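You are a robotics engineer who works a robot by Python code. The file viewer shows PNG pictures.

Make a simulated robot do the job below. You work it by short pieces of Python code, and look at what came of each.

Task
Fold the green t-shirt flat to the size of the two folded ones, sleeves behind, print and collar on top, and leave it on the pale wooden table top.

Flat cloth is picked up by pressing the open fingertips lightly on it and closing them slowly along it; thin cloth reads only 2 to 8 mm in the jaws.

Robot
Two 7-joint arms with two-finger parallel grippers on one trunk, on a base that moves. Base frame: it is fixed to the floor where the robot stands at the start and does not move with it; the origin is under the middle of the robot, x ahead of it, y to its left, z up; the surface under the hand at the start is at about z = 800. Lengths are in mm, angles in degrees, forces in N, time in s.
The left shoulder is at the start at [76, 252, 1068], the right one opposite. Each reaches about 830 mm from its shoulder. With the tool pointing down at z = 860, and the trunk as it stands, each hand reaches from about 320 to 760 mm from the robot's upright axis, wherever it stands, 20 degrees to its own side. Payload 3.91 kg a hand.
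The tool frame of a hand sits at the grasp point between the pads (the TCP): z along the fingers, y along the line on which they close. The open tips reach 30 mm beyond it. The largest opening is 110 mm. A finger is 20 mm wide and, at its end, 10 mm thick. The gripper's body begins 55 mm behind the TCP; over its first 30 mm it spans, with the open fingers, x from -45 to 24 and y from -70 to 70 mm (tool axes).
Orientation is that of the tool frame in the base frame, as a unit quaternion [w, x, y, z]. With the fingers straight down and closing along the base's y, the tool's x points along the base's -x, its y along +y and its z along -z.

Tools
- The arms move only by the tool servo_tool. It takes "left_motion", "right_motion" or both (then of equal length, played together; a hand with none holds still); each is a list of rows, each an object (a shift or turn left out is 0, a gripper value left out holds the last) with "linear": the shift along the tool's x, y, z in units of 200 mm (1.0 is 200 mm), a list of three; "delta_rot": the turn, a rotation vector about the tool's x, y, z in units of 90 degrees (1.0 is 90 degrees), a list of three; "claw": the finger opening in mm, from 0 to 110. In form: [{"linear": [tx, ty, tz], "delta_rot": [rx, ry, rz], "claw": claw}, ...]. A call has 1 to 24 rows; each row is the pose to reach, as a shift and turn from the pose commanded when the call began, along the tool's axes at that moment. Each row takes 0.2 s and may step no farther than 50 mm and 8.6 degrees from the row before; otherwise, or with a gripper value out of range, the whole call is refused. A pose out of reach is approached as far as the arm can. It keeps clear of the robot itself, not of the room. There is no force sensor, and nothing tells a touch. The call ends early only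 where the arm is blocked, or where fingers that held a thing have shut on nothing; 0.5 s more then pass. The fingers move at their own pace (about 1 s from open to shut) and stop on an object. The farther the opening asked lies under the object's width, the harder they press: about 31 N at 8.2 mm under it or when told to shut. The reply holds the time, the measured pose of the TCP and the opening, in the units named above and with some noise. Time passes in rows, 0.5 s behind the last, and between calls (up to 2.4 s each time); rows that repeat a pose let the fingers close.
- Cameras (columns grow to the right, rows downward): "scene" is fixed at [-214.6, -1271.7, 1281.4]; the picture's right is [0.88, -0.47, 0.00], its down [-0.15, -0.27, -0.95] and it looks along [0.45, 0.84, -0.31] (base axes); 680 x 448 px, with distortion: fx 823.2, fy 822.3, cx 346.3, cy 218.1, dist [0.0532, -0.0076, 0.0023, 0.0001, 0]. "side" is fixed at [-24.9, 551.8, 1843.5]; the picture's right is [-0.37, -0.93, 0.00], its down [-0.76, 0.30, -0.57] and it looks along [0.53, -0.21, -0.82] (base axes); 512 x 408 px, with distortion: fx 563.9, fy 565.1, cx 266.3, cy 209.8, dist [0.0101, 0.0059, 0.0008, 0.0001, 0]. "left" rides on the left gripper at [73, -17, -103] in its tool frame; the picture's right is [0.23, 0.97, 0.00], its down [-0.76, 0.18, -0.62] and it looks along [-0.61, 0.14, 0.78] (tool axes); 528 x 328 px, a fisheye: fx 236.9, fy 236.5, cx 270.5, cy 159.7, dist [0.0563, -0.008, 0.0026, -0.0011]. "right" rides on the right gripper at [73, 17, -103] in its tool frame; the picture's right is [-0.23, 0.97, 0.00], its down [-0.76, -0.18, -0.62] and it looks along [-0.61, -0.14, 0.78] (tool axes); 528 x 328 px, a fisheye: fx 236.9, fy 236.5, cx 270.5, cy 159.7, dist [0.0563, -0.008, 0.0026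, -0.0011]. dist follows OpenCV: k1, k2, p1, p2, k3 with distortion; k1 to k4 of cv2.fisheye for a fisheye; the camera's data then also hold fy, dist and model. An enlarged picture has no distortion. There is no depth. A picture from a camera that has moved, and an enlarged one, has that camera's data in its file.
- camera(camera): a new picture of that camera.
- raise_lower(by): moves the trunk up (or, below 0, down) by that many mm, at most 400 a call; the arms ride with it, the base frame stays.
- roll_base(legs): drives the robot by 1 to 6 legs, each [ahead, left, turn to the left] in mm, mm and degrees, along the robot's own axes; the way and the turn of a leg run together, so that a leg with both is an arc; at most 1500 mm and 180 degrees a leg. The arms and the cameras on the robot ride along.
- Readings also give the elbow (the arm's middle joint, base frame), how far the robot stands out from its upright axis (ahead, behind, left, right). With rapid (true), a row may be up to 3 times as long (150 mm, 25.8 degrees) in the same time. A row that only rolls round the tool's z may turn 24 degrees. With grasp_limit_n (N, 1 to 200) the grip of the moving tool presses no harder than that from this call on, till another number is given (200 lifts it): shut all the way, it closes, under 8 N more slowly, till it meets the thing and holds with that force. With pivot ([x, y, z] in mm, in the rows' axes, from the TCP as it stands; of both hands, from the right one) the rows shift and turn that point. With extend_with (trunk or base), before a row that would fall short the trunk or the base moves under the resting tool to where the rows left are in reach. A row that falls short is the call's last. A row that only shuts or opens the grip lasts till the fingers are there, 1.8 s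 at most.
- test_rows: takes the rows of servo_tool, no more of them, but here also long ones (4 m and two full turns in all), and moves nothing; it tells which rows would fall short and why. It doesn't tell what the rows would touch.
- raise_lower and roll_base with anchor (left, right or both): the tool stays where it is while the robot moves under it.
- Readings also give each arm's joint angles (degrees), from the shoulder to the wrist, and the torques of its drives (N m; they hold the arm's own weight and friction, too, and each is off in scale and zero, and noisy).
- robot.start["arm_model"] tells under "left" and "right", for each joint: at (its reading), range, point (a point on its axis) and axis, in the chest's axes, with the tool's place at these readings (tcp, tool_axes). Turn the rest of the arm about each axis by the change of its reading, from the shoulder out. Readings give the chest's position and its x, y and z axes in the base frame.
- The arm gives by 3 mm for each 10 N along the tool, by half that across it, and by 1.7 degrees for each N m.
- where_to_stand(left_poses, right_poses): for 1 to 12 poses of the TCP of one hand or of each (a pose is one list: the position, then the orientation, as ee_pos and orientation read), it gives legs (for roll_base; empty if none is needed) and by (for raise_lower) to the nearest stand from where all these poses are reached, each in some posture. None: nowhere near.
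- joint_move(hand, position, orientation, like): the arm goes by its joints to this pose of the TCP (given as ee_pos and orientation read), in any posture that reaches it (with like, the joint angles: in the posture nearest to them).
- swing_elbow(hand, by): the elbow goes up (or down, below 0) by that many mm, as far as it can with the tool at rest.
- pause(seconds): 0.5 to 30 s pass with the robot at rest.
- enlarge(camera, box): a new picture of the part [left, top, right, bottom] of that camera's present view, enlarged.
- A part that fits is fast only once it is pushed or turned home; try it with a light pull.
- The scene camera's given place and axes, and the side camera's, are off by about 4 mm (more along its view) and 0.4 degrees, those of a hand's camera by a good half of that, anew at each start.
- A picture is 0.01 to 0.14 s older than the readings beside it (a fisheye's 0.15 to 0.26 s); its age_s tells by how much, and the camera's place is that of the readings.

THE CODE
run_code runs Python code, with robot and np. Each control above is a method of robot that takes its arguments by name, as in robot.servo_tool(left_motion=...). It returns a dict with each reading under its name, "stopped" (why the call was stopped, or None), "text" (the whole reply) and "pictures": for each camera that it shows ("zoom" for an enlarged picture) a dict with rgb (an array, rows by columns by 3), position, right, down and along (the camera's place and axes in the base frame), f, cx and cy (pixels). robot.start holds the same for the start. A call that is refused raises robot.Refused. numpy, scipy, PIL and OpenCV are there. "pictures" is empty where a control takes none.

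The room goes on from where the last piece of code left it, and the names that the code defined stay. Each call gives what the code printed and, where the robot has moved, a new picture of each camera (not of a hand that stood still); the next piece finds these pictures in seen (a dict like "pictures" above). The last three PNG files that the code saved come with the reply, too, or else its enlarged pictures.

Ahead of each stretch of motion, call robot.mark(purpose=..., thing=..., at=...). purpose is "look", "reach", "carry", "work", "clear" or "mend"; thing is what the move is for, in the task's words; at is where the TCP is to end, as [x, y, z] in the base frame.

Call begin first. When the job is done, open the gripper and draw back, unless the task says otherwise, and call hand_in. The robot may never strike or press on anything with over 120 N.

Request:
begin()

```text
The code runs in /workdir/runs/start0.
t: 0.0
left_ee_pos: [453.8, 389.9, 1059.0]
left_orientation: [0.003, -0.002, 1.0, -0.001]
left_opening: 109.9
left_joint angles: [6.6, 120.8, 38.4, 104.4, 118.9, -91.1, 31.7]
left_joint torques: [10.85, 9.23, 8.38, -2.7, -0.13, -0.06, 0.04]
left_elbow: [176.8, 528.0, 1226.1]
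right_ee_pos: [435.3, 3.8, 1129.8]
right_orientation: [0.003, 0.003, 1.0, 0.0]
right_opening: 109.9
right_joint angles: [151.3, 10.7, -82.4, 86.6, 118.5, -103.4, 81.7]
right_joint torques: [21.94, 2.9, 10.64, -2.89, -0.07, -0.18, -0.05]
right_elbow: [364.1, -283.8, 1234.1]
trunk travel left (down, up): [-331.0, 184.0]
robot x, y, heading: [-1.2, -1.9, -0.2]
stands out: [500.0, 310.0, 610.0, 340.0]
chest position: [59.2, -0.0, 1078.1]
chest axes: [[0.8488, 0.0, -0.5287], [0.0, 1.0, 0.0], [0.5287, 0.0, 0.8488]]
at 0 s; pictures: scene, right, left, side
```

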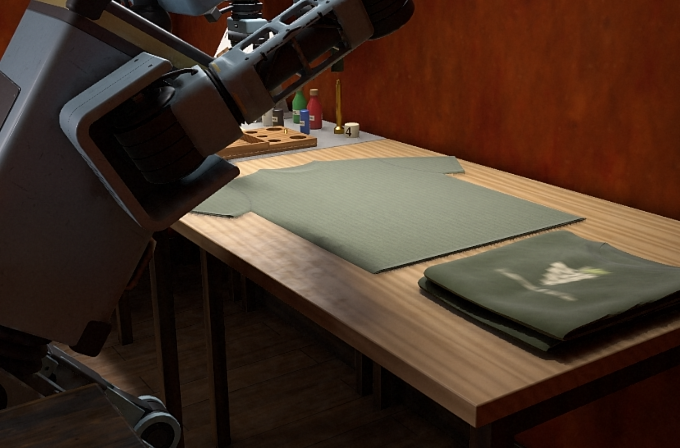

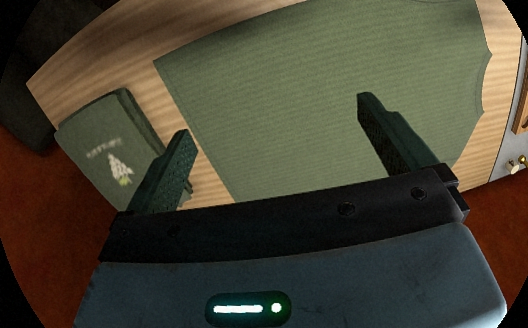

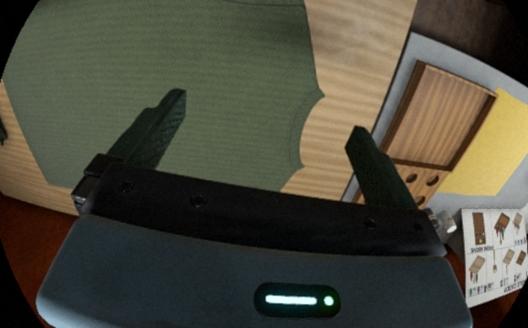

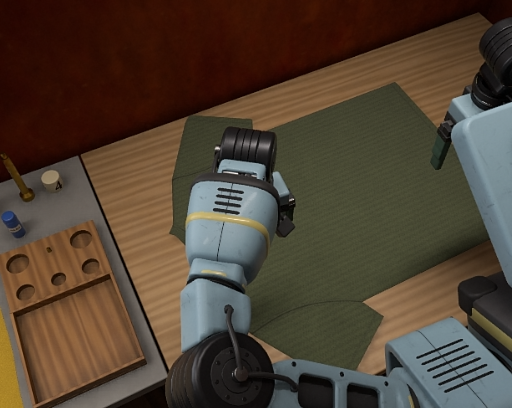

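```python
import json, cv2
from PIL import Image
print(robot.start.keys())
for k,v in robot.start['pictures'].items():
    print(k,{a:(b if a!='rgb' else b.shape) for a,b in v.items()})
print(robot.start['arm_model'])
print([m for m in dir(robot) if not m.startswith('_')])
r=robot.enlarge(camera='scene',box=[400,200,680,385])
r2=robot.enlarge(camera='scene',box=[160,120,480,300])
print({a:(b if a!='rgb' else b.shape) for a,b in r['pictures']['zoom'].items()})
```

```text
dict_keys(['stopped', 'text', 't', 'left_ee_pos', 'left_orientation', 'left_opening', 'left_joint angles', 'left_joint torques', 'left_elbow', 'right_ee_pos', 'right_orientation', 'right_opening', 'right_joint angles', 'right_joint torques', 'right_elbow', 'trunk travel left (down, up)', 'robot x, y, heading', 'stands out', 'chest position', 'chest axes', 'pictures', 'arm_model'])
scene {'position': array([ -214.6, -1271.7,  1281.4]), 'right': array([ 0.8806, -0.4738,  0.    ]), 'down': array([-0.1475, -0.274 , -0.9503]), 'along': array([ 0.4503,  0.8369, -0.3112]), 'f': 823.2, 'cx': 346.3, 'cy': 218.1, 'fy': 822.3, 'dist': array([ 0.0532, -0.0076,  0.0023,  0.0001,  0.    ]), 'model': 'radial', 'age_s': 0.071, 'rgb': (448, 680, 3)}
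right {'position': array([ 361.7,   21.2, 1232.8]), 'right': array([2.320e-01, 9.727e-01, 6.000e-04]), 'down': array([ 0.7569, -0.181 ,  0.6281]), 'along': array([ 0.611 , -0.1454, -0.7782]), 'f': 236.9, 'cx': 270.5, 'cy': 159.7, 'fy': 236.5, 'dist': array([ 0.0563, -0.008 ,  0.0026, -0.0011]), 'model': 'fisheye', 'age_s': 0.232, 'rgb': (328, 528, 3)}
left {'position': array([ 380. ,  373.7, 1161.7]), 'right': array([-0.2324,  0.9726, -0.0052]), 'down': array([0.7554, 0.1839, 0.6289]), 'along': array([ 0.6127,  0.1422, -0.7775]), 'f': 236.9, 'cx': 270.5, 'cy': 159.7, 'fy': 236.5, 'dist': array([ 0.0563, -0.008 ,  0.0026, -0.0011]), 'model': 'fisheye', 'age_s': 0.252, 'rgb': (328, 528, 3)}
side {'position': array([ -24.9,  551.8, 1843.5]), 'right': array([-0.3698, -0.9291,  0.    ]), 'down': array([-0.7641,  0.3041, -0.569 ]), 'along': array([ 0.5287, -0.2104, -0.8223]), 'f': 563.9, 'cx': 266.3, 'cy': 209.8, 'fy': 565.1, 'dist': array([0.0101, 0.0059, 0.0008, 0.0001, 0.    ]), 'model': 'radial', 'age_s': 0.061, 'rgb': (408, 512, 3)}
{'left': {'at': [6.59, 120.84, 38.42, 104.44, 118.93, -91.11, 31.71], 'range': [[-66.0, 170.0], [-23.0, 147.0], [-147.0, 147.0], [2.0, 144.0], [-164.0, 164.0], [-115.0, 115.0], [-172.0, 172.0]], 'point': [[20.0, 182.0, 0.0], [20.0, 252.0, 0.0], [14.1, 337.7, 50.8], [21.9, 528.2, 188.1], [95.3, 499.4, 254.0], [243.4, 390.2, 352.9], [272.9, 390.1, 306.4]], 'axis': [[0.0, -1.0, 0.0], [0.9934, 0.0, 0.1147], [0.0588, -0.8586, -0.5093], [0.6945, 0.4017, -0.597], [-0.7091, 0.5227, -0.4732], [-0.4427, -0.8524, -0.2782], [-0.5349, 0.0021, 0.8449]], 'slides': [False, False, False, False, False, False, False], 'tcp': [345.1, 389.8, 192.4], 'tool_axes': [[-0.8449, -0.0033, -0.5349], [-0.0017, 1.0, -0.0035], [0.5349, -0.0021, -0.8449]]}, 'right': {'at': [151.29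, 10.68, -82.44, 86.61, 118.53, -103.4, 81.7], 'range': [[-66.0, 170.0], [-23.0, 147.0], [-147.0, 147.0], [2.0, 144.0], [-164.0, 164.0], [-115.0, 115.0], [-172.0, 172.0]], 'point': [[20.0, -182.0, 0.0], [20.0, -252.0, 0.0], [67.1, -270.5, 86.0], [176.3, -284.5, 293.6], [190.6, -197.2, 346.0], [190.8, 3.6, 403.4], [220.1, 3.6, 356.9]], 'axis': [[0.0, -1.0, 0.0], [0.877, 0.0, -0.4804], [0.4721, -0.1854, 0.8618], [-0.8811, -0.1293, 0.4549], [0.0009, 0.9615, 0.2749], [0.8363, -0.1514, 0.5269], [0.5331, 0.0005, -0.846]], 'slides': [False, False, False, False, False, False, False], 'tcp': [292.0, 3.7, 242.7], 'tool_axes': [[-0.846, 0.0071, -0.5331], [0.0058, 1.0, 0.0042], [0.5331, 0.0005, -0.846]]}}
['Refused', 'start']
{'position': array([ -214.6, -1271.7,  1281.4]), 'right': array([ 0.8806, -0.4738,  0.    ]), 'down': array([-0.1475, -0.274 , -0.9503]), 'along': array([ 0.4503,  0.8369, -0.3112]), 'f': 2000.9, 'cx': -127.3, 'cy': 44.3, 'age_s': 0.071, 'rgb': (449, 680, 3)}
at 0 s; pictures: 002_zoom.png, 003_zoom.png
```

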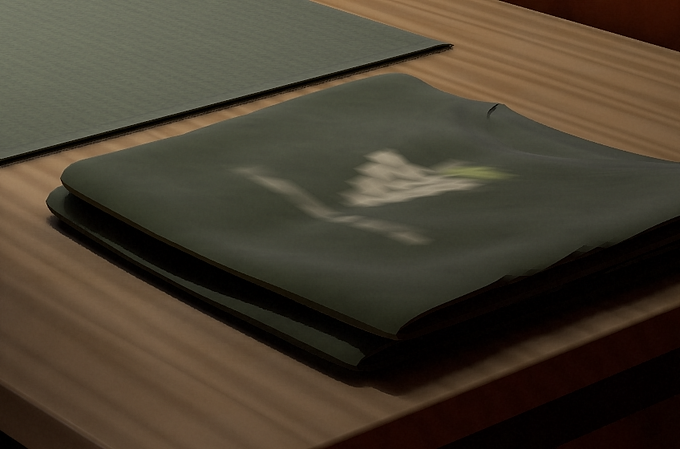

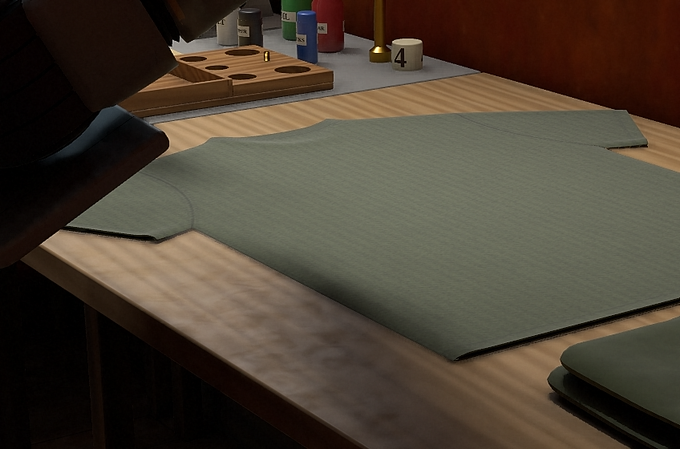

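```python
from scipy.spatial.transform import Rotation as Rot, Slerp
def proj(p,P):
    P=np.asarray(P,float); sh=P.shape[:-1]; P=P.reshape(-1,3)-p['position']
    X=P@p['right'];Y=P@p['down'];Z=P@p['along']
    fy=p.get('fy',p['f']); m=p.get('model')
    if m=='fisheye':
        r=np.hypot(X,Y); th=np.arctan2(r,Z); k=p['dist']
        td=th*(1+k[0]*th**2+k[1]*th**4+k[2]*th**6+k[3]*th**8)
        s=td/np.maximum(r,1e-9); x=X*s;y=Y*s
        bad=th>1.5
    else:
        x=X/Z;y=Y/Z; bad=Z<=0
        if m=='radial':
            k1,k2,p1,p2,k3=p['dist']; r2=x*x+y*y; bad|=r2>1.5
            f=1+k1*r2+k2*r2**2+k3*r2**3
            x,y=x*f+2*p1*x*y+p2*(r2+2*x*x), y*f+p1*(r2+2*y*y)+2*p2*x*y
    uv=np.stack([p['f']*x+p['cx'],fy*y+p['cy']],-1); uv[bad]=-1e4
    return uv.reshape(*sh,2)
def ray(p,u,v):
    fy=p.get('fy',p['f']); m=p.get('model')
    K=np.array([[p['f'],0,p['cx']],[0,fy,p['cy']],[0,0,1.]])
    if m=='fisheye':
        x=(u-p['cx'])/p['f'];y=(v-p['cy'])/fy; td=np.hypot(x,y); th=td;k=p['dist']
        for _ in range(30): th=td/(1+k[0]*th**2+k[1]*th**4+k[2]*th**6+k[3]*th**8)
        d=np.array([x/max(td,1e-9)*np.sin(th),y/max(td,1e-9)*np.sin(th),np.cos(th)])
    elif m=='radial':
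        x,y=cv2.undistortPoints(np.array([[[u,v]]],float),K,p['dist'])[0,0]; d=np.array([x,y,1])
    else: d=np.array([(u-p['cx'])/p['f'],(v-p['cy'])/fy,1])
    d=d[0]*p['right']+d[1]*p['down']+d[2]*p['along']; return d/np.linalg.norm(d)
def hit(p,u,v,z=800):
    d=ray(p,u,v); return p['position']+d*(z-p['position'][2])/d[2]
def tri(obs):
    A=np.zeros((3,3));b=np.zeros(3)
    for p,u,v in obs:
        d=ray(p,u,v);M=np.eye(3)-np.outer(d,d);A+=M;b+=M@p['position']
    X=np.linalg.solve(A,b)
    return X,[np.linalg.norm(np.cross(ray(p,u,v),X-p['position'])) for p,u,v in obs]
def ortho(p,z=800,xr=(200,1100),yr=(-800,600),s=0.8,grid=True,gain=1.0):
    # up = +x, left=+y
    W=int((yr[1]-yr[0])*s);H=int((xr[1]-xr[0])*s)
    yy,xx=np.meshgrid(yr[1]-np.arange(W)/s,xr[1]-np.arange(H)/s)
    uv=proj(p,np.stack([xx,yy,np.full_like(xx,z)],-1)).astype(np.float32)
    im=cv2.remap(np.ascontiguousarray(p['rgb']),uv[...,0],uv[...,1],cv2.INTER_CUBIC)
    im=np.clip(im.astype(float)*gain,0,255).astype(np.uint8)
    if grid:
        o=im.copy()
        for x in range(int(np.ceil(xr[0]/100))*100,xr[1],100):
            r=int((xr[1]-x)*s);cv2.line(o,(0,r),(W,r),(0,255,255),1)
        for y in range(int(np.ceil(yr[0]/100))*100,yr[1],100):
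            c=int((yr[1]-y)*s);cv2.line(o,(c,0),(c,H),(0,255,255),1)
        im=cv2.addWeighted(im,0.75,o,0.25,0)
        for x in range(int(np.ceil(xr[0]/100))*100,xr[1],100):
            r=int((xr[1]-x)*s);cv2.putText(im,str(x),(2,r-2),0,0.4,(255,255,0),1)
        for y in range(int(np.ceil(yr[0]/100))*100,yr[1],100):
            c=int((yr[1]-y)*s);cv2.putText(im,str(y),(c+2,12),0,0.4,(255,255,0),1)
    return im
def save(n,im): Image.fromarray(im).save(n)
S=robot.start['pictures']
save('o_scene.png',ortho(S['scene'],gain=1.3));save('o_side.png',ortho(S['side'],gain=1.3));save('o_right.png',ortho(S['right'],gain=1.2))
```

```text
at 0 s; pictures: o_scene.png, o_side.png, o_right.png
```

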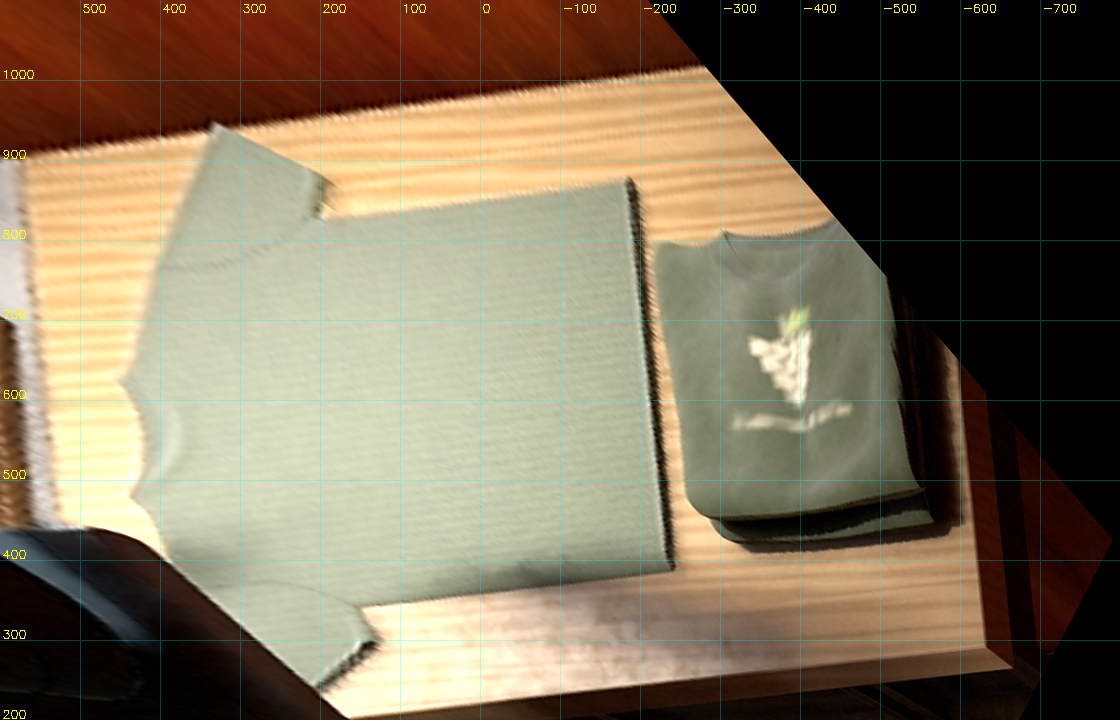

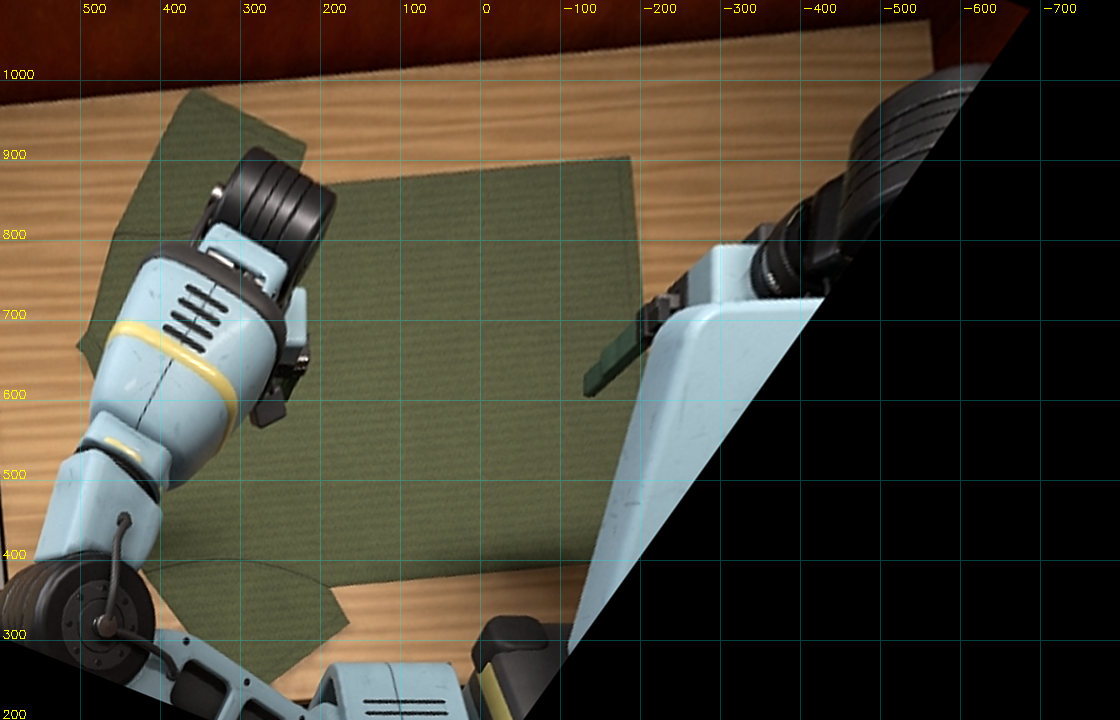

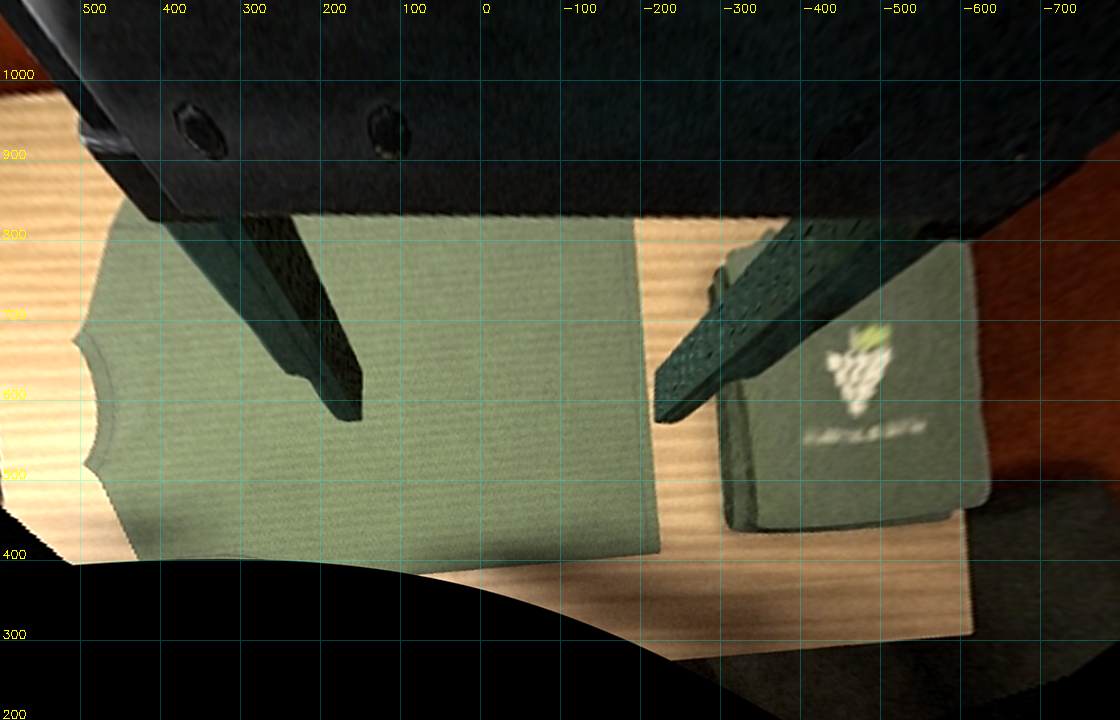

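```python
save('o_left.png',ortho(S['left'],gain=1.3,yr=(-400,900)))
def up(p,box,k=4,gain=1.3):
    im=p['rgb'][box[1]:box[3],box[0]:box[2]]
    im=cv2.resize(im,None,fx=k,fy=k,interpolation=cv2.INTER_CUBIC)
    return np.clip(im*float(gain),0,255).astype(np.uint8)
save('r_up.png',up(S['right'],[0,0,528,220],k=3))
save('l_up.png',up(S['left'],[0,0,528,220],k=3))
```

```text
at 0 s; pictures: o_left.png, r_up.png, l_up.png
```

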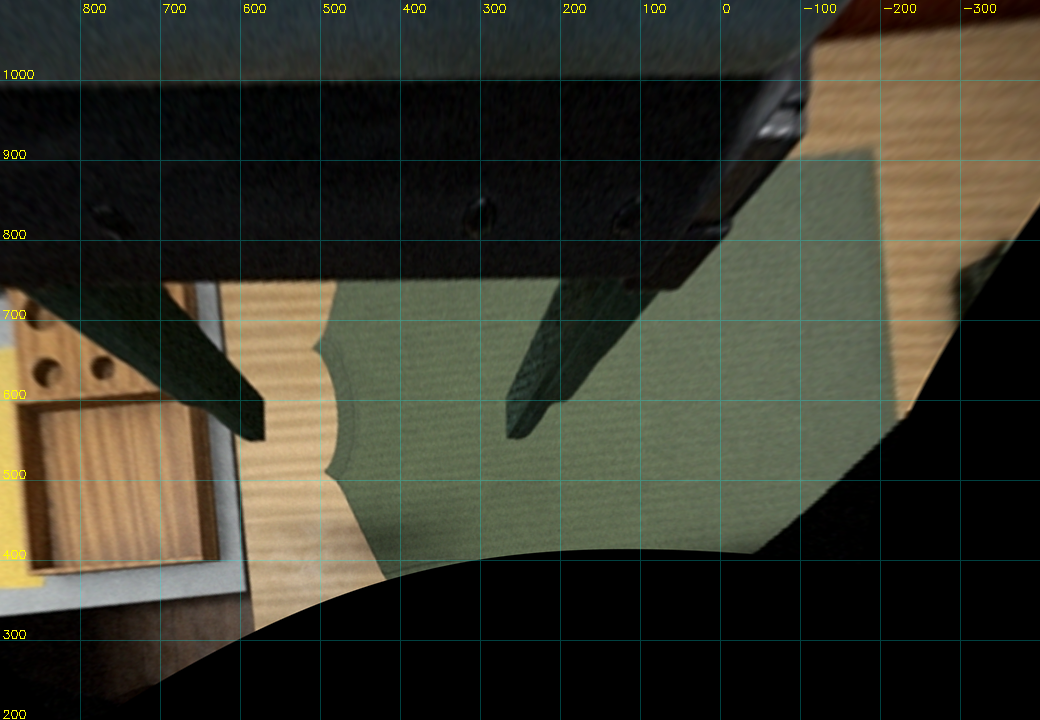

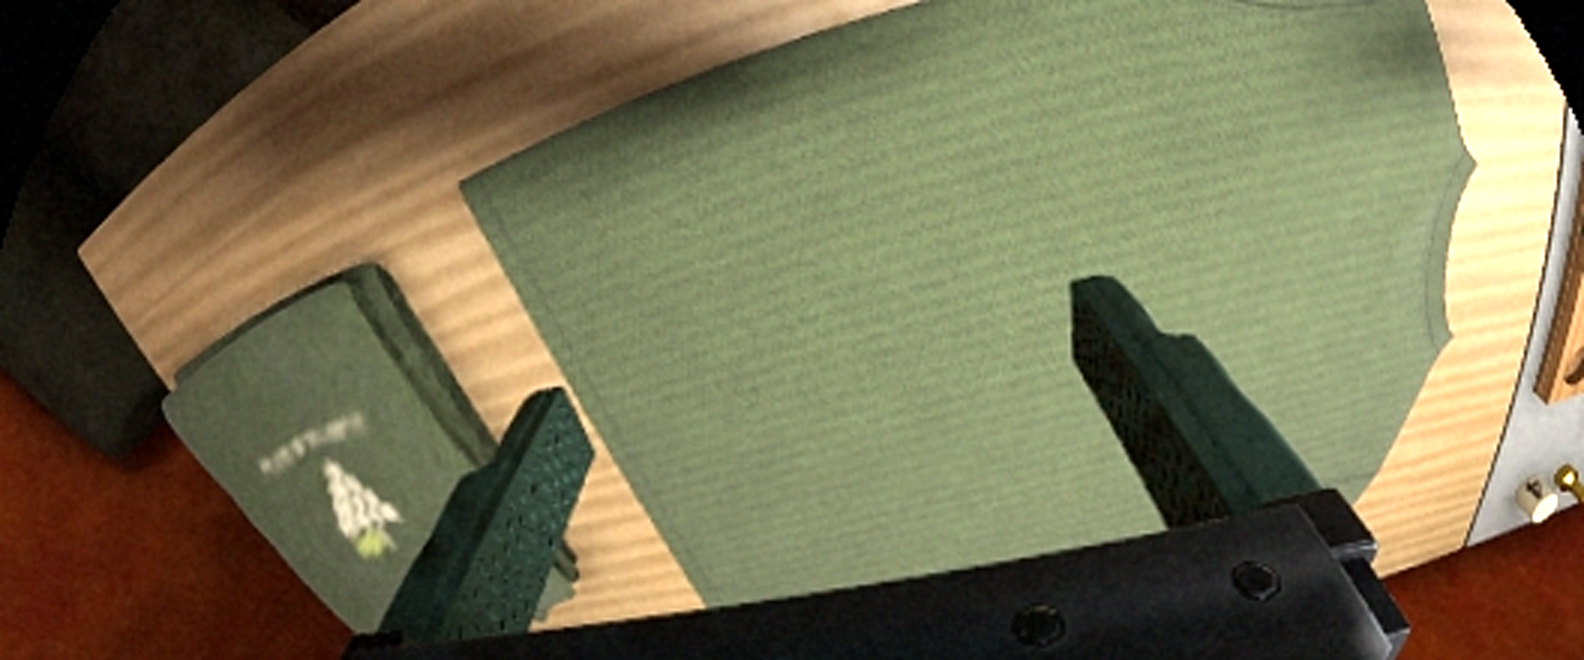

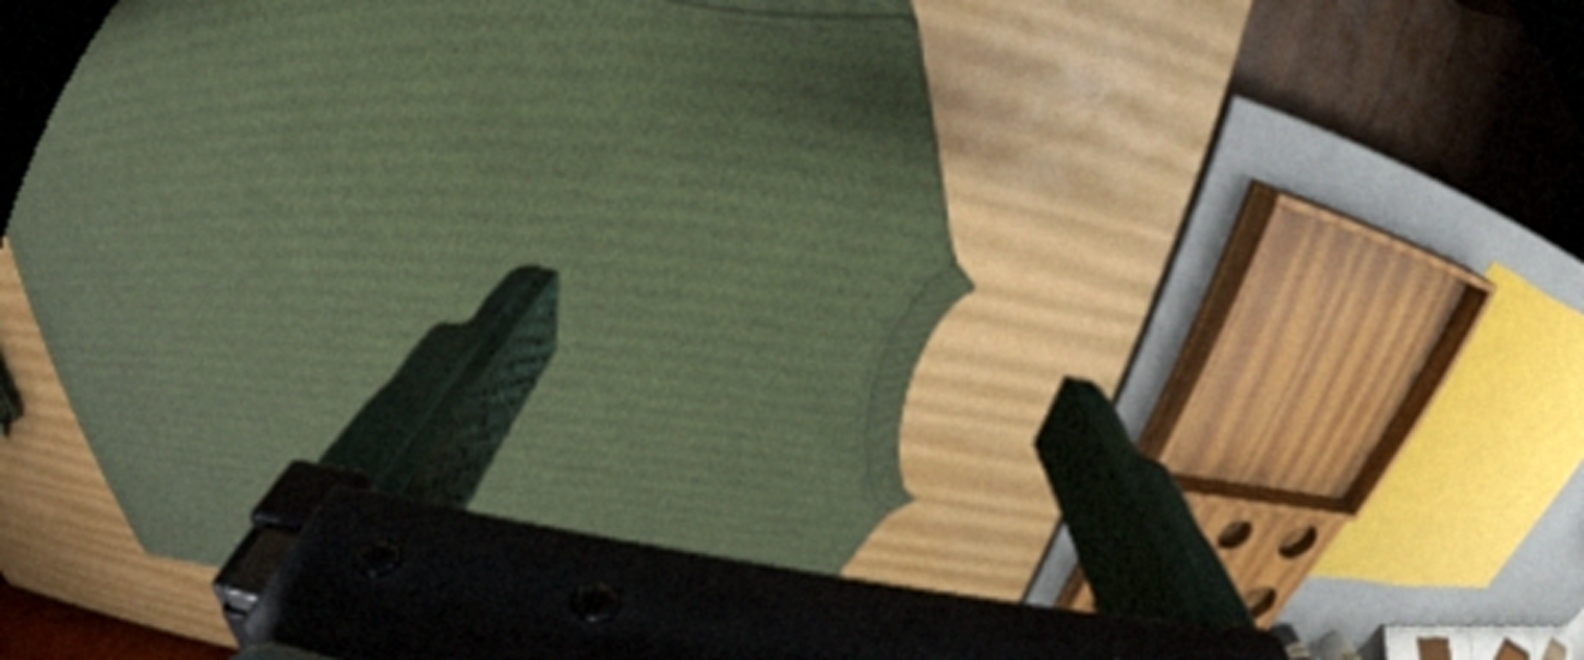

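```python
Z1=robot.enlarge(camera='side',box=[150,60,410,267])['pictures']['zoom']
Z2=robot.enlarge(camera='side',box=[210,250,410,408])['pictures']['zoom']
Z3=robot.enlarge(camera='scene',box=[400,260,680,445])['pictures']['zoom']
```

```text
at 0 s; pictures: 004_zoom.png, 005_zoom.png, 006_zoom.png
```

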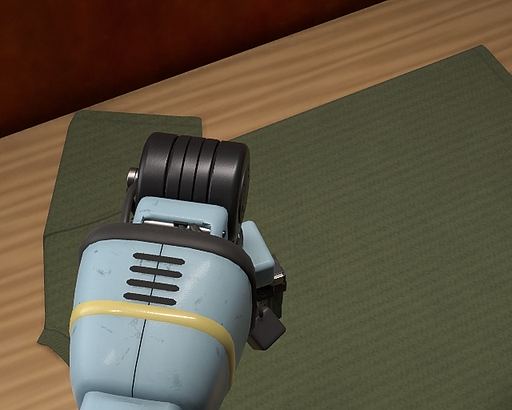

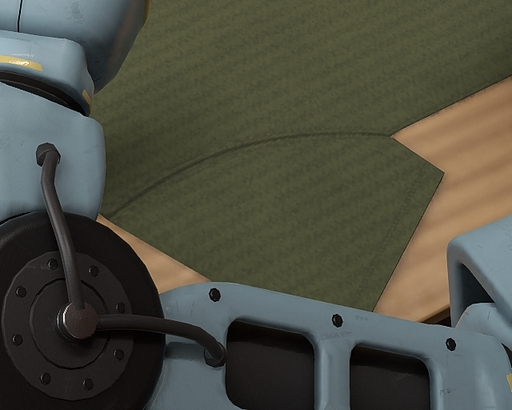

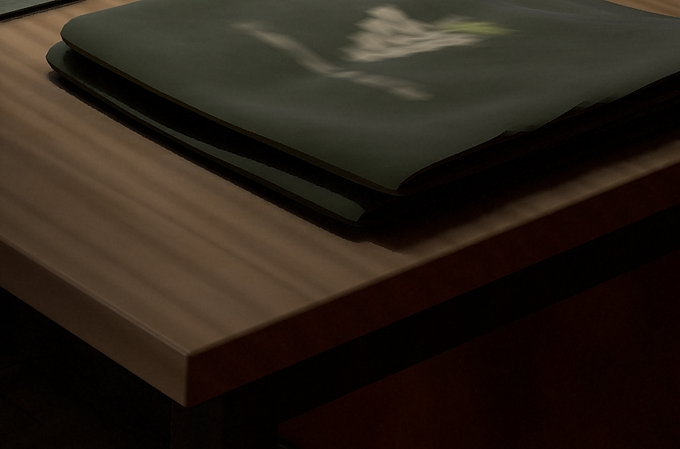

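```python
Zs=r['pictures']['zoom'];Zb=r2['pictures']['zoom']
def U(c,u,v,k=3): return (S[c],(u+.5)/k-.5,(v+.5)/k-.5)
pts={
'hemN':[U('right',461,184),(Zb,455,358)],
'hemF':[U('left',147,552),(Z1,482,45),(Zs,452,45)],
'colN':[U('right',1477,162),U('left',974,289),(Zb,212,137)],
'colF':[U('right',1453,337),U('left',915,499),(Z1,38,342),(Zb,326,119)],
'tabNR':[U('right',79,251),(Z3,189,355)],
'pitN':[(Z2,391,135),(Zb,194,229)],
'slvN1':[(Z2,444,173),(Zb,157,238)],
'slvF2':[(Z1,77,111),(Zb,627,110)],
'slvF1':[(Z1,201,118),(Zb,647,146)],
}
for k,o in pts.items():
    X,e=tri(o);print(k,X.round(1),np.round(e,1),[hit(*a,z=800)[:2].round() for a in o])
print(tri(pts['colN'][:2]),tri(pts['colF'][:2]),tri(pts['colF'][:3]))
```

```text
hemN [ 406.3 -223.   793.4] [5.8 5.8] [array([ 411., -222.]), array([ 391., -239.])]
hemF [ 896.9 -177.6  802.1] [ 7.8  5.7 11.2] [array([ 913., -187.]), array([ 903., -186.]), array([ 875., -191.])]
colN [516.1 505.1 784.5] [8.6 4.9 9.1] [array([519., 496.]), array([512., 495.]), array([480., 437.])]
colF [666.9 510.3 793.2] [11.   3.3  6.7 17.2] [array([676., 511.]), array([665., 511.]), array([666., 505.]), array([623., 450.])]
tabNR [ 306.3 -620.9  791.5] [3.4 3.4] [array([ 310., -612.]), array([ 293., -633.])]
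pitN [362.5 184.9 787.6] [6.5 6.5] [array([365., 187.]), array([339., 142.])]
slvN1 [317.2 162.5 791.8] [6. 6.] [array([321., 163.]), array([301., 133.])]
slvF2 [980.9 362.4 794.4] [9.3 9.3] [array([988., 360.]), array([946., 325.])]
slvF1 [907.2 219.4 795.1] [11.2 11.2] [array([917., 215.]), array([871., 184.])]
(array([515.3272016 , 495.48855675, 799.5125703 ]), [np.float64(3.318827346933155), np.float64(3.3188273469330993)]) (array([674.8002418 , 514.20897549, 793.90901476]), [np.float64(4.211629601229976), np.float64(4.211629601230147)]) (array([667.56127125, 507.03123296, 801.8370391 ]), [np.float64(5.618819081006421), np.float64(4.925730015515536), np.float64(2.9883400008977237)])
at 0 s; pictures: none, as the robot has not moved
```

```python
from scipy.optimize import least_squares
names=['scene','side','left','right']
def camname(p):
    for n in names:
        if np.linalg.norm(p['position']-S[n]['position'])<5: return n
def adj(p,c):
    q=dict(p);R=Rot.from_rotvec(np.radians(c[:3])).as_matrix()
    for k in('right','down','along'): q[k]=R@p[k]
    q['position']=p['position']+c[3:6];return q
keys=list(pts)
dz={'tabNR':0,'colN':8,'colF':8}
def res(x):
    C={n:x[6*i:6*i+6] for i,n in enumerate(names)};z0=x[24];out=[]
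    for j,k in enumerate(keys):
        P=np.array([x[25+2*j],x[26+2*j],z0+dz.get(k,4)])
        for p,u,v in pts[k]:
            out+=list((proj(adj(p,C[camname(p)]),P)-[u,v])/(0.6 if p.get('model') else 1.3))
    for n in names:
        s=(0.3,4) if n in('scene','side') else (0.25,3)
        out+=list(C[n][:3]/s[0])+list(C[n][3:]/s[1])
    out.append((z0-800)/10)
    return np.array(out)
x0=np.r_[np.zeros(24),800,np.concatenate([hit(*pts[k][0])[:2] for k in keys])]
sol=least_squares(res,x0);x=sol.x
CAL={n:x[6*i:6*i+6] for i,n in enumerate(names)}
print(sol.cost,'z0',x[24],np.sqrt(np.linalg.inv(sol.jac.T@sol.jac)[24,24]));print({k:v.round(2) for k,v in CAL.items()})
PT={k:x[25+2*j:27+2*j] for j,k in enumerate(keys)};print({k:v.round() for k,v in PT.items()})
print('wheel',hit(S['scene'],158,432,60))
qd=[0,0,1,0]
def Q(tilt=0,yaw=0,roll=0):
    # tilt>0: fingers point ahead (away from robot); yaw about z
    R=Rot.from_euler('z',yaw,degrees=True)*Rot.from_euler('y',-tilt,degrees=True)*Rot.from_euler('x',roll,degrees=True)*Rot.from_quat([0,1,0,0])
    return R
def wq(R): q=R.as_quat();return [float(q[3]),*map(float,q[:3])]
for t in (0,20,35):
    w=robot.where_to_stand(left_poses=[[955,310,830]+wq(Q(t,4))],right_poses=[[885,-165,830]+wq(Q(t,4))]);print(t,w['text'])
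```

```text
19.37130293681782 z0 798.4202302721676 2.540702254131128
{'scene': array([ 0.7 ,  0.17, -0.31,  0.71, -2.93,  1.37]), 'side': array([ 0.15,  0.03,  0.17,  2.44, -0.67, -3.11]), 'left': array([ 0.28,  0.07, -0.18,  1.7 , -0.92, -1.2 ]), 'right': array([-0.11,  0.23,  0.24, -3.47,  2.95,  2.31])}
{'hemN': array([ 407., -220.]), 'hemF': array([ 900., -175.]), 'colN': array([511., 493.]), 'colF': array([662., 508.]), 'tabNR': array([ 306., -620.]), 'pitN': array([366., 192.]), 'slvN1': array([321., 170.]), 'slvF2': array([986., 366.]), 'slvF1': array([912., 224.])}
wheel [251.42703052 646.67577989  60.        ]
0 legs: None
by: None
20 legs: None
by: None
35 legs: [[225.0, 75.0, 0.0]]
by: 100.0
at 0 s; pictures: scene, side
```

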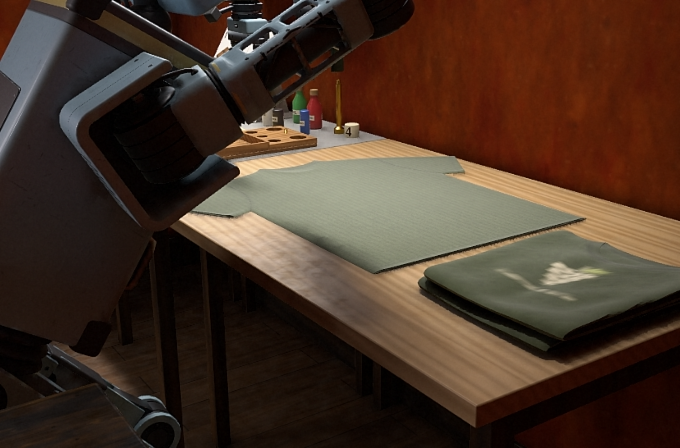

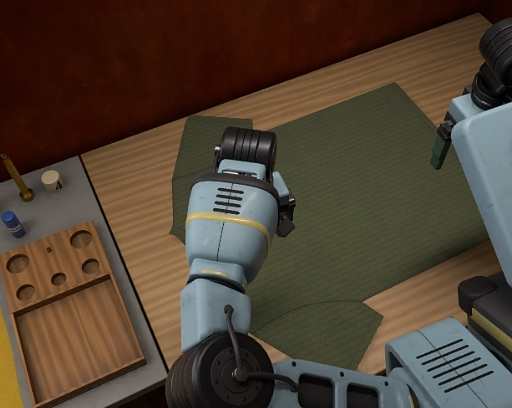

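```python
a=robot.enlarge(camera='scene',box=[350,225,470,304])['pictures']['zoom']
b=robot.enlarge(camera='scene',box=[0,200,376,448])['pictures']['zoom']
c=robot.enlarge(camera='scene',box=[530,215,680,314])['pictures']['zoom']
def br(im,g=0.55): return (255*(im/255.)**g).astype(np.uint8)
save('a.png',br(a['rgb']));save('b.png',br(b['rgb'],0.45));save('c.png',br(c['rgb']))
```

```text
at 0 s; pictures: a.png, b.png, c.png
```

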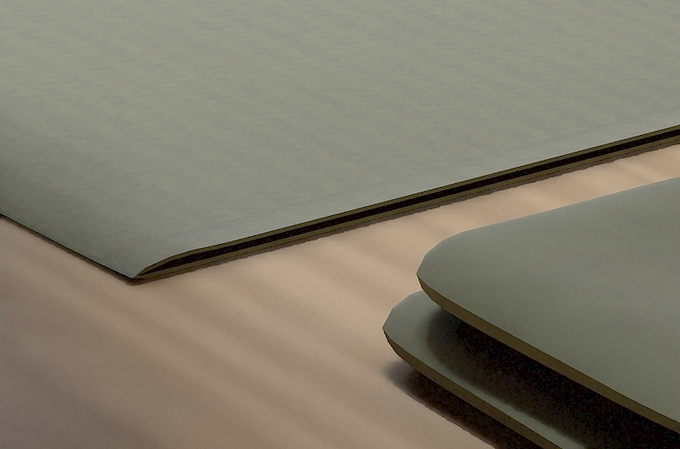

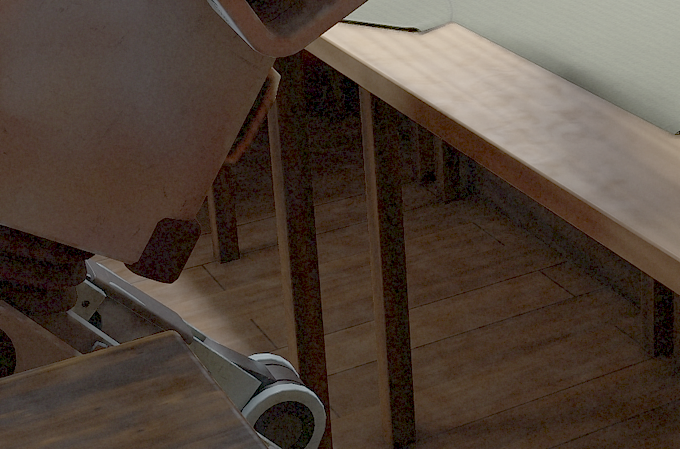

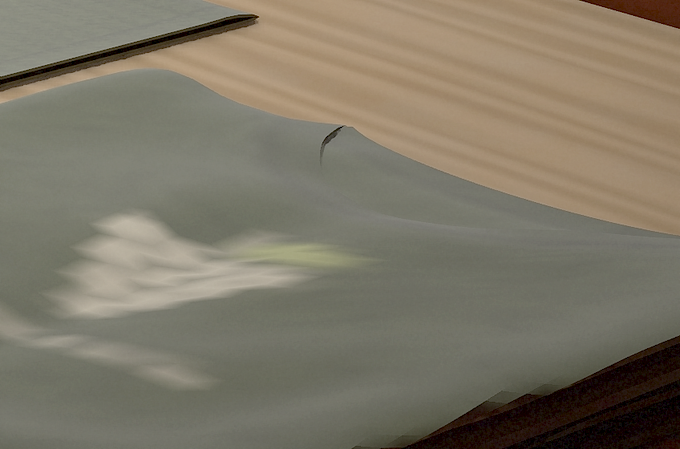

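```python
def A(p,n=None): return adj(p,CAL[n or camname(p)])
def onplane(p,u,v,ax,val):
    d=ray(p,u,v); return p['position']+d*(val-p['position'][ax])/d[ax]
sc=A(S['scene']);rt=A(S['right']);sd=A(S['side'])
print('knee',onplane(sc,181,430,1,-80),'chest front',onplane(sc,153,240,1,-100),onplane(sc,140,275,1,-130),onplane(sc,110,325,1,-100))
B=A(b,'scene')
for uv in[(402,447),(228,260),(660,357),(560,262),(620,300),(480,205)]: print('floor',uv,hit(B,*uv,z=0).round())
print('table far edge',hit(sd,90,151,799),hit(sd,478,13,799),'left edge',hit(sd,80,156,799),hit(sd,168,375,799))
# stack corners
for nm,o in {'top near-right':[(rt,163/3,400/3),(A(Z3),400,186)],'top near-left':[(rt,340/3,277/3),(A(Z3),66,30)],'low near-left':[(rt,375/3,265/3),(A(Z3),48,58)],'grape tip':[(rt,330/3,460/3),(A(Zs),345,200)],'leaf':[(rt,372/3,545/3),(A(Zs),475,173)]}.items():
    X,e=tri(o);print(nm,X.round(),np.round(e,1))
save('a.png',ortho(sc,z=838,xr=(380,900),yr=(-680,-180),s=1.6,gain=1.8));save('b.png',ortho(rt,z=838,xr=(380,900),yr=(-680,-180),s=1.6,gain=1.4))
for x_ in (760,800,840,880,920):
    w=robot.where_to_stand(left_poses=[[x_,310,830]+wq(Q(0,4))],right_poses=[[x_,-165,830]+wq(Q(0,4))]);print(x_,w['legs'],w['by'])
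```

```text
knee [116.86955052 -80.         532.39688508] chest front [  90.44544511 -100.          877.38002355] [  59.35667162 -130.          837.19035878] [  15.48456178 -100.          754.85599471]
floor (402, 447) [425. 627.   0.]
floor (228, 260) [ 358. 1395.   -0.]
floor (660, 357) [900. 667.   0.]
floor (560, 262) [ 911. 1071.    0.]
floor (620, 300) [938. 879.   0.]
floor (480, 205) [ 883. 1392.    0.]
table far edge [964.25436039 622.6055292  799.        ] [1070.29294504 -546.33528765  799.        ] left edge [957.47946218 648.06871402 799.        ] [366.92822015 597.26628031 799.        ]
top near-right [ 463. -583.  830.] [2.7 2.7]
top near-left [ 433. -322.  833.] [3.2 3.2]
low near-left [ 435. -305.  810.] [0.7 0.7]
grape tip [ 564. -431.  830.] [0.8 0.8]
leaf [ 654. -446.  835.] [0.9 0.9]
760 [[225.0, 0.0, 0.0]] 100.0
800 [[225.0, 75.0, 0.0]] 100.0
840 [[225.0, 75.0, 0.0]] 100.0
880 None None
920 None None
at 0 s; pictures: scene, side, a.png, b.png
```

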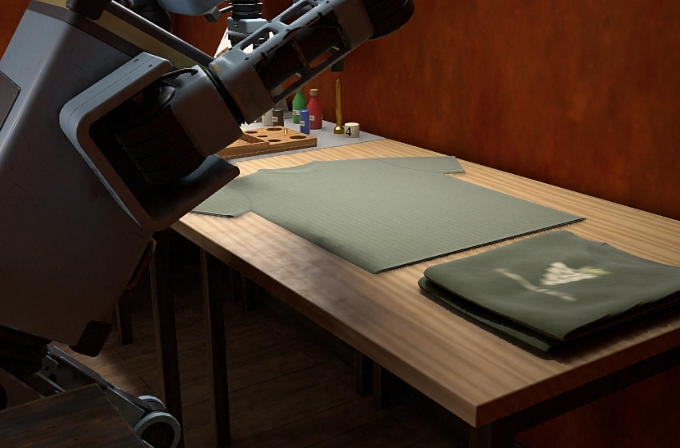

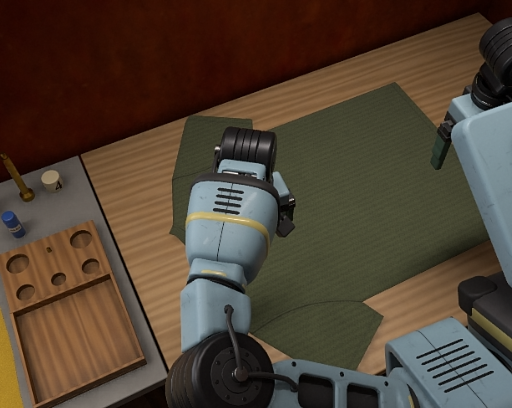

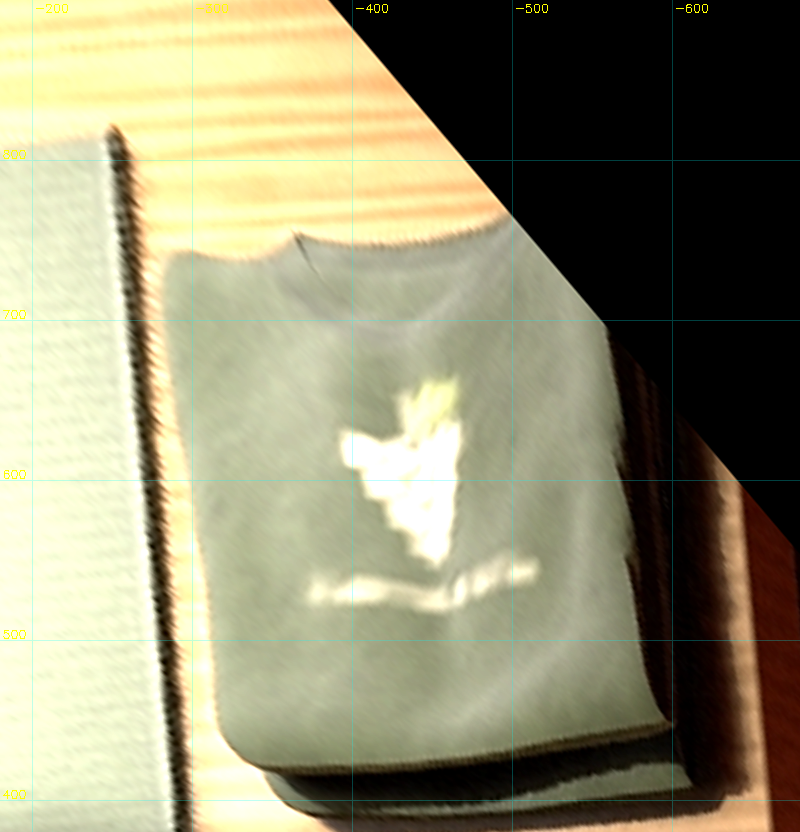

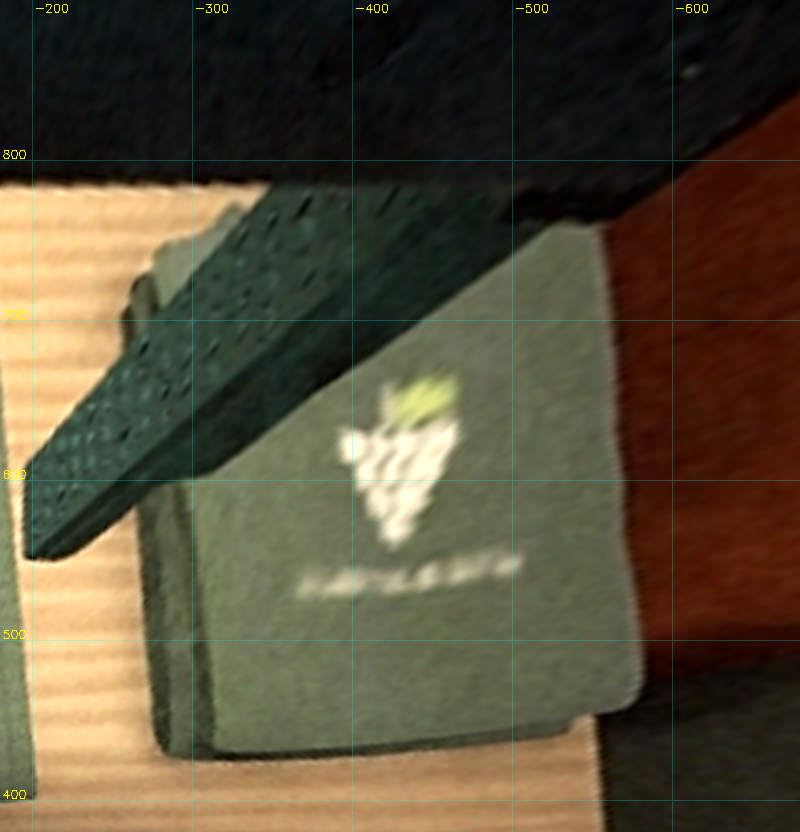

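```python
ang=np.radians(5.3);O=np.array([653.5,-197.5]);eu=np.array([np.cos(ang),np.sin(ang)]);ev=np.array([-np.sin(ang),np.cos(ang)])
def W(u,v,z=830): return np.r_[O+u*eu+v*ev,z]
def UV(p): d=np.asarray(p)[:2]-O;return np.array([d@eu,d@ev])
st=robot.start
def qR(q): return Rot.from_quat([q[1],q[2],q[3],q[0]])
cmd={h:(np.array(st[h+'_ee_pos']),qR(st[h+'_orientation'])) for h in('left','right')}
def row(h,p,R,claw=None,base=None):
    p0,R0=base or cmd[h]
    d={'linear':(R0.inv().apply(np.asarray(p,float)-p0)/200).tolist(),'delta_rot':((R0.inv()*R).as_rotvec()/(np.pi/2)).tolist()}
    if claw is not None: d['claw']=float(claw)
    return d
for h,y in(('left',280),('right',-200)):
  for x_ in(700,730,760,800):
    t=robot.test_rows(**{h+'_motion':[row(h,[x_,y,830],Q(0,0))]});print(h,x_,t['text'])
```

```text
left 700 left hand would fall short: row 1 (row 1: joint 2 at its end (1 is at the shoulder); short by 60.0 mm and 0.0 degrees; another posture of the arm reaches the last pose; with extend_with the robot looks for a place from which the rows are in reach)
left 730 left hand would fall short: row 1 (row 1: joint 2 at its end (1 is at the shoulder); short by 92.0 mm and 0.0 degrees; the last pose is in reach with the trunk moved by -100.0 mm; with extend_with the robot looks for a place from which the rows are in reach)
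left 760 left hand would fall short: row 1 (row 1: joint 2 at its end (1 is at the shoulder); short by 125.0 mm and 0.0 degrees; no clear posture reaches the last pose from here; it does with the base 100.0 mm ahead and 0.0 to the left; it does with the tool turned by [0.0, -30.0, 0.0] degrees about the base axes; with extend_with the robot looks for a place from which the rows are in reach)
left 800 left hand would fall short: row 1 (row 1: joint 2 at its end (1 is at the shoulder); short by 166.0 mm and 0.0 degrees; no clear posture reaches the last pose from here; it does with the base 200.0 mm ahead and 0.0 to the left; with extend_with the robot looks for a place from which the rows are in reach)
right 700 every row is in reach
right 730 right hand would fall short: row 1 (row 1: the arm is stretched; short by 22.0 mm and 0.0 degrees; the last pose is in reach with the trunk moved by -100.0 mm; with extend_with the robot looks for a place from which the rows are in reach)
right 760 right hand would fall short: row 1 (row 1: the arm is stretched; short by 68.0 mm and 0.0 degrees; no clear posture reaches the last pose from here; it does with the base 100.0 mm ahead and 0.0 to the left; it does with the tool turned by [0.0, -30.0, 0.0] degrees about the base axes; with extend_with the robot looks for a place from which the rows are in reach)
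right 800 right hand would fall short: row 1 (row 1: the arm is stretched; short by 125.0 mm and 0.0 degrees; no clear posture reaches the last pose from here; it does with the base 200.0 mm ahead and 0.0 to the left; with extend_with the robot looks for a place from which the rows are in reach)
at 0 s; pictures: scene, side
```

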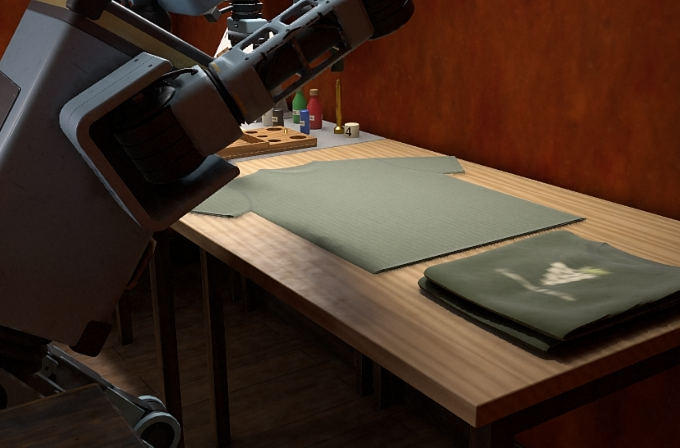

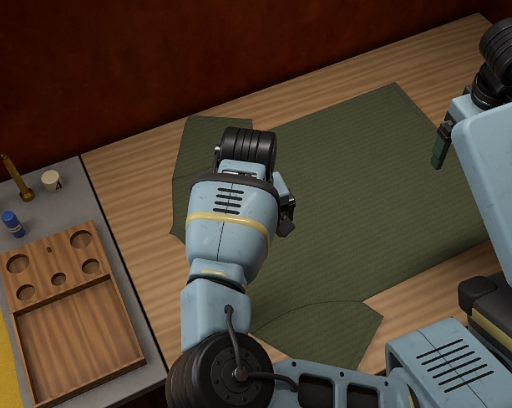

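```python
AM=st['arm_model']
def fk(h,q,chest=None):
    m=AM[h];cp,cR=chest
    R=np.eye(3);t=np.zeros(3);P=[]
    for i in range(7):
        a=np.array(m['axis'][i]);a/=np.linalg.norm(a);p=np.array(m['point'][i])
        P.append(R@p+t)
        Ri=cv2.Rodrigues(a*np.radians(q[i]-m['at'][i]))[0]
        t=R@(p-Ri@p)+t;R=R@Ri
    tcp=R@np.array(m['tcp'])+t;Rt=R@np.array(m['tool_axes']).T
    return cp+cR@tcp,cR@Rt,[cp+cR@p for p in P]
def chest_of(s): return np.array(s['chest position']),np.array(s['chest axes']).T
CH=chest_of(st)
for h in('left','right'): print(fk(h,st[h+'_joint angles'],CH)[0],fk(h,st[h+'_joint angles'],CH)[2][3])
def ik(h,p,R,q0,chest,w=0.02,qref=None):
    lo,hi=np.array(AM[h]['range']).T;Rm=R.as_matrix();qref=np.array(q0 if qref is None else qref,float)
    def f(q):
        a,b,_=fk(h,q,chest)
        return np.r_[a-p,200*cv2.Rodrigues(Rm.T@b)[0].ravel(),w*(q-qref)]
    s=least_squares(f,np.clip(q0,lo+2.1,hi-2.1),bounds=(lo+2,hi-2),max_nfev=60)
    return s.x,np.linalg.norm(s.fun[:6])
rng=np.random.default_rng(0)
def allik(h,p,R,chest,n=24):
    lo,hi=np.array(AM[h]['range']).T;out=[]
    for i in range(n):
        q,e=ik(h,np.array(p,float),R,rng.uniform(lo,hi),chest,w=0.001)
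        if e<1: out.append((q,fk(h,q,chest)[2][3]))
    return out
np.set_printoptions(suppress=True,linewidth=160)
for h,p in(('left',W(-325,490)),('left',W(60,490)),('right',W(-228,40))):
    print(h,p.round())
    for q,e in sorted(allik(h,p,Q(0,5.3),CH),key=lambda a:a[0][0]): print('  ',q.round(),e.round())
```

```text
[ 453.98962013  390.17350679 1058.93538987] [ 177.12988575  528.33443279 1226.01489274]
[ 435.47398745    3.64761439 1130.05363754] [ 364.02015032 -284.61882249 1234.16036919]
left [285. 260. 830.]
left [668. 296. 830.]
   [105.  28. -62.  55.  66. -97.  27.] [374. 385. 993.]
   [107. -20.  67.  55. 111.  96. 154.] [391. 162. 998.]
   [112.  30. -79.  55.  80. -90.  29.] [ 375.  394. 1023.]
   [116.  31. -87.  55.  86. -87.  30.] [ 376.  396. 1039.]
   [ 122.   30. -101.   55.  -84.   81. -150.] [ 379.  394. 1063.]
   [125. -21. 108.  55.  78.  78. 153.] [ 397.  159. 1077.]
   [ 126.  -21.  109.   55. -103.  -78.  -27.] [ 397.  160. 1079.]
   [ 127.   29. -111.   55.  105.  -77.   29.] [ 380.  390. 1082.]
   [136. -15. 136.  55.  52.  66. 159.] [ 399.  188. 1126.]
   [138. -12. 144.  55.  43.  63. 162.] [ 399.  202. 1138.]
   [ 139.   20. -145.   55.  -45.   64. -159.] [ 388.  352. 1136.]
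   [139. -11. 145.  55.  42.  63. 162.] [ 399.  203. 1139.]
right [ 423. -179.  830.]
   [-36. 141.  55. 123.  94. -64.  73.] [ 336. -443. 1154.]
   [ -31.  144.   48.  123.  -83.   58. -108.] [ 337. -428. 1181.]
   [-30. 144.  48. 123.  97. -58.  72.] [ 337. -427. 1181.]
   [ -30.  145.   47.  123.  -83.   57. -108.] [ 337. -425. 1185.]
   [-30. 145.  47. 123.  97. -57.  72.] [ 337. -425. 1185.]
   [ -30.  145.   47.  123.  -83.   57. -108.] [ 337. -425. 1185.]
   [  85.   39.  -55.  123.   70. -112.   66.] [ 304. -444.  916.]
   [  85.   40.  -56.  123.   70. -111.   66.] [ 305. -445.  919.]
   [  86.   40.  -57.  123.   71. -111.   66.] [ 305. -446.  921.]
   [  88.   41.  -59.  123.   72. -109.   67.] [ 307. -450.  929.]
   [  95.   44.  -68.  123.   75. -102.   69.] [ 314. -462.  962.]
   [110.  46. -85. 123.  81. -91.  71.] [ 324. -471. 1018.]
   [ 113.   46.  -89.  123.  -98.   89. -108.] [ 325. -471. 1030.]
   [ 148.   37. -130.  123.   96.  -60.   72.] [ 337. -433. 1173.]
   [ 159.   26. -145.  123.  -75.   44. -111.] [ 335. -383. 1234.]
at 0 s; pictures: none, as the robot has not moved
```

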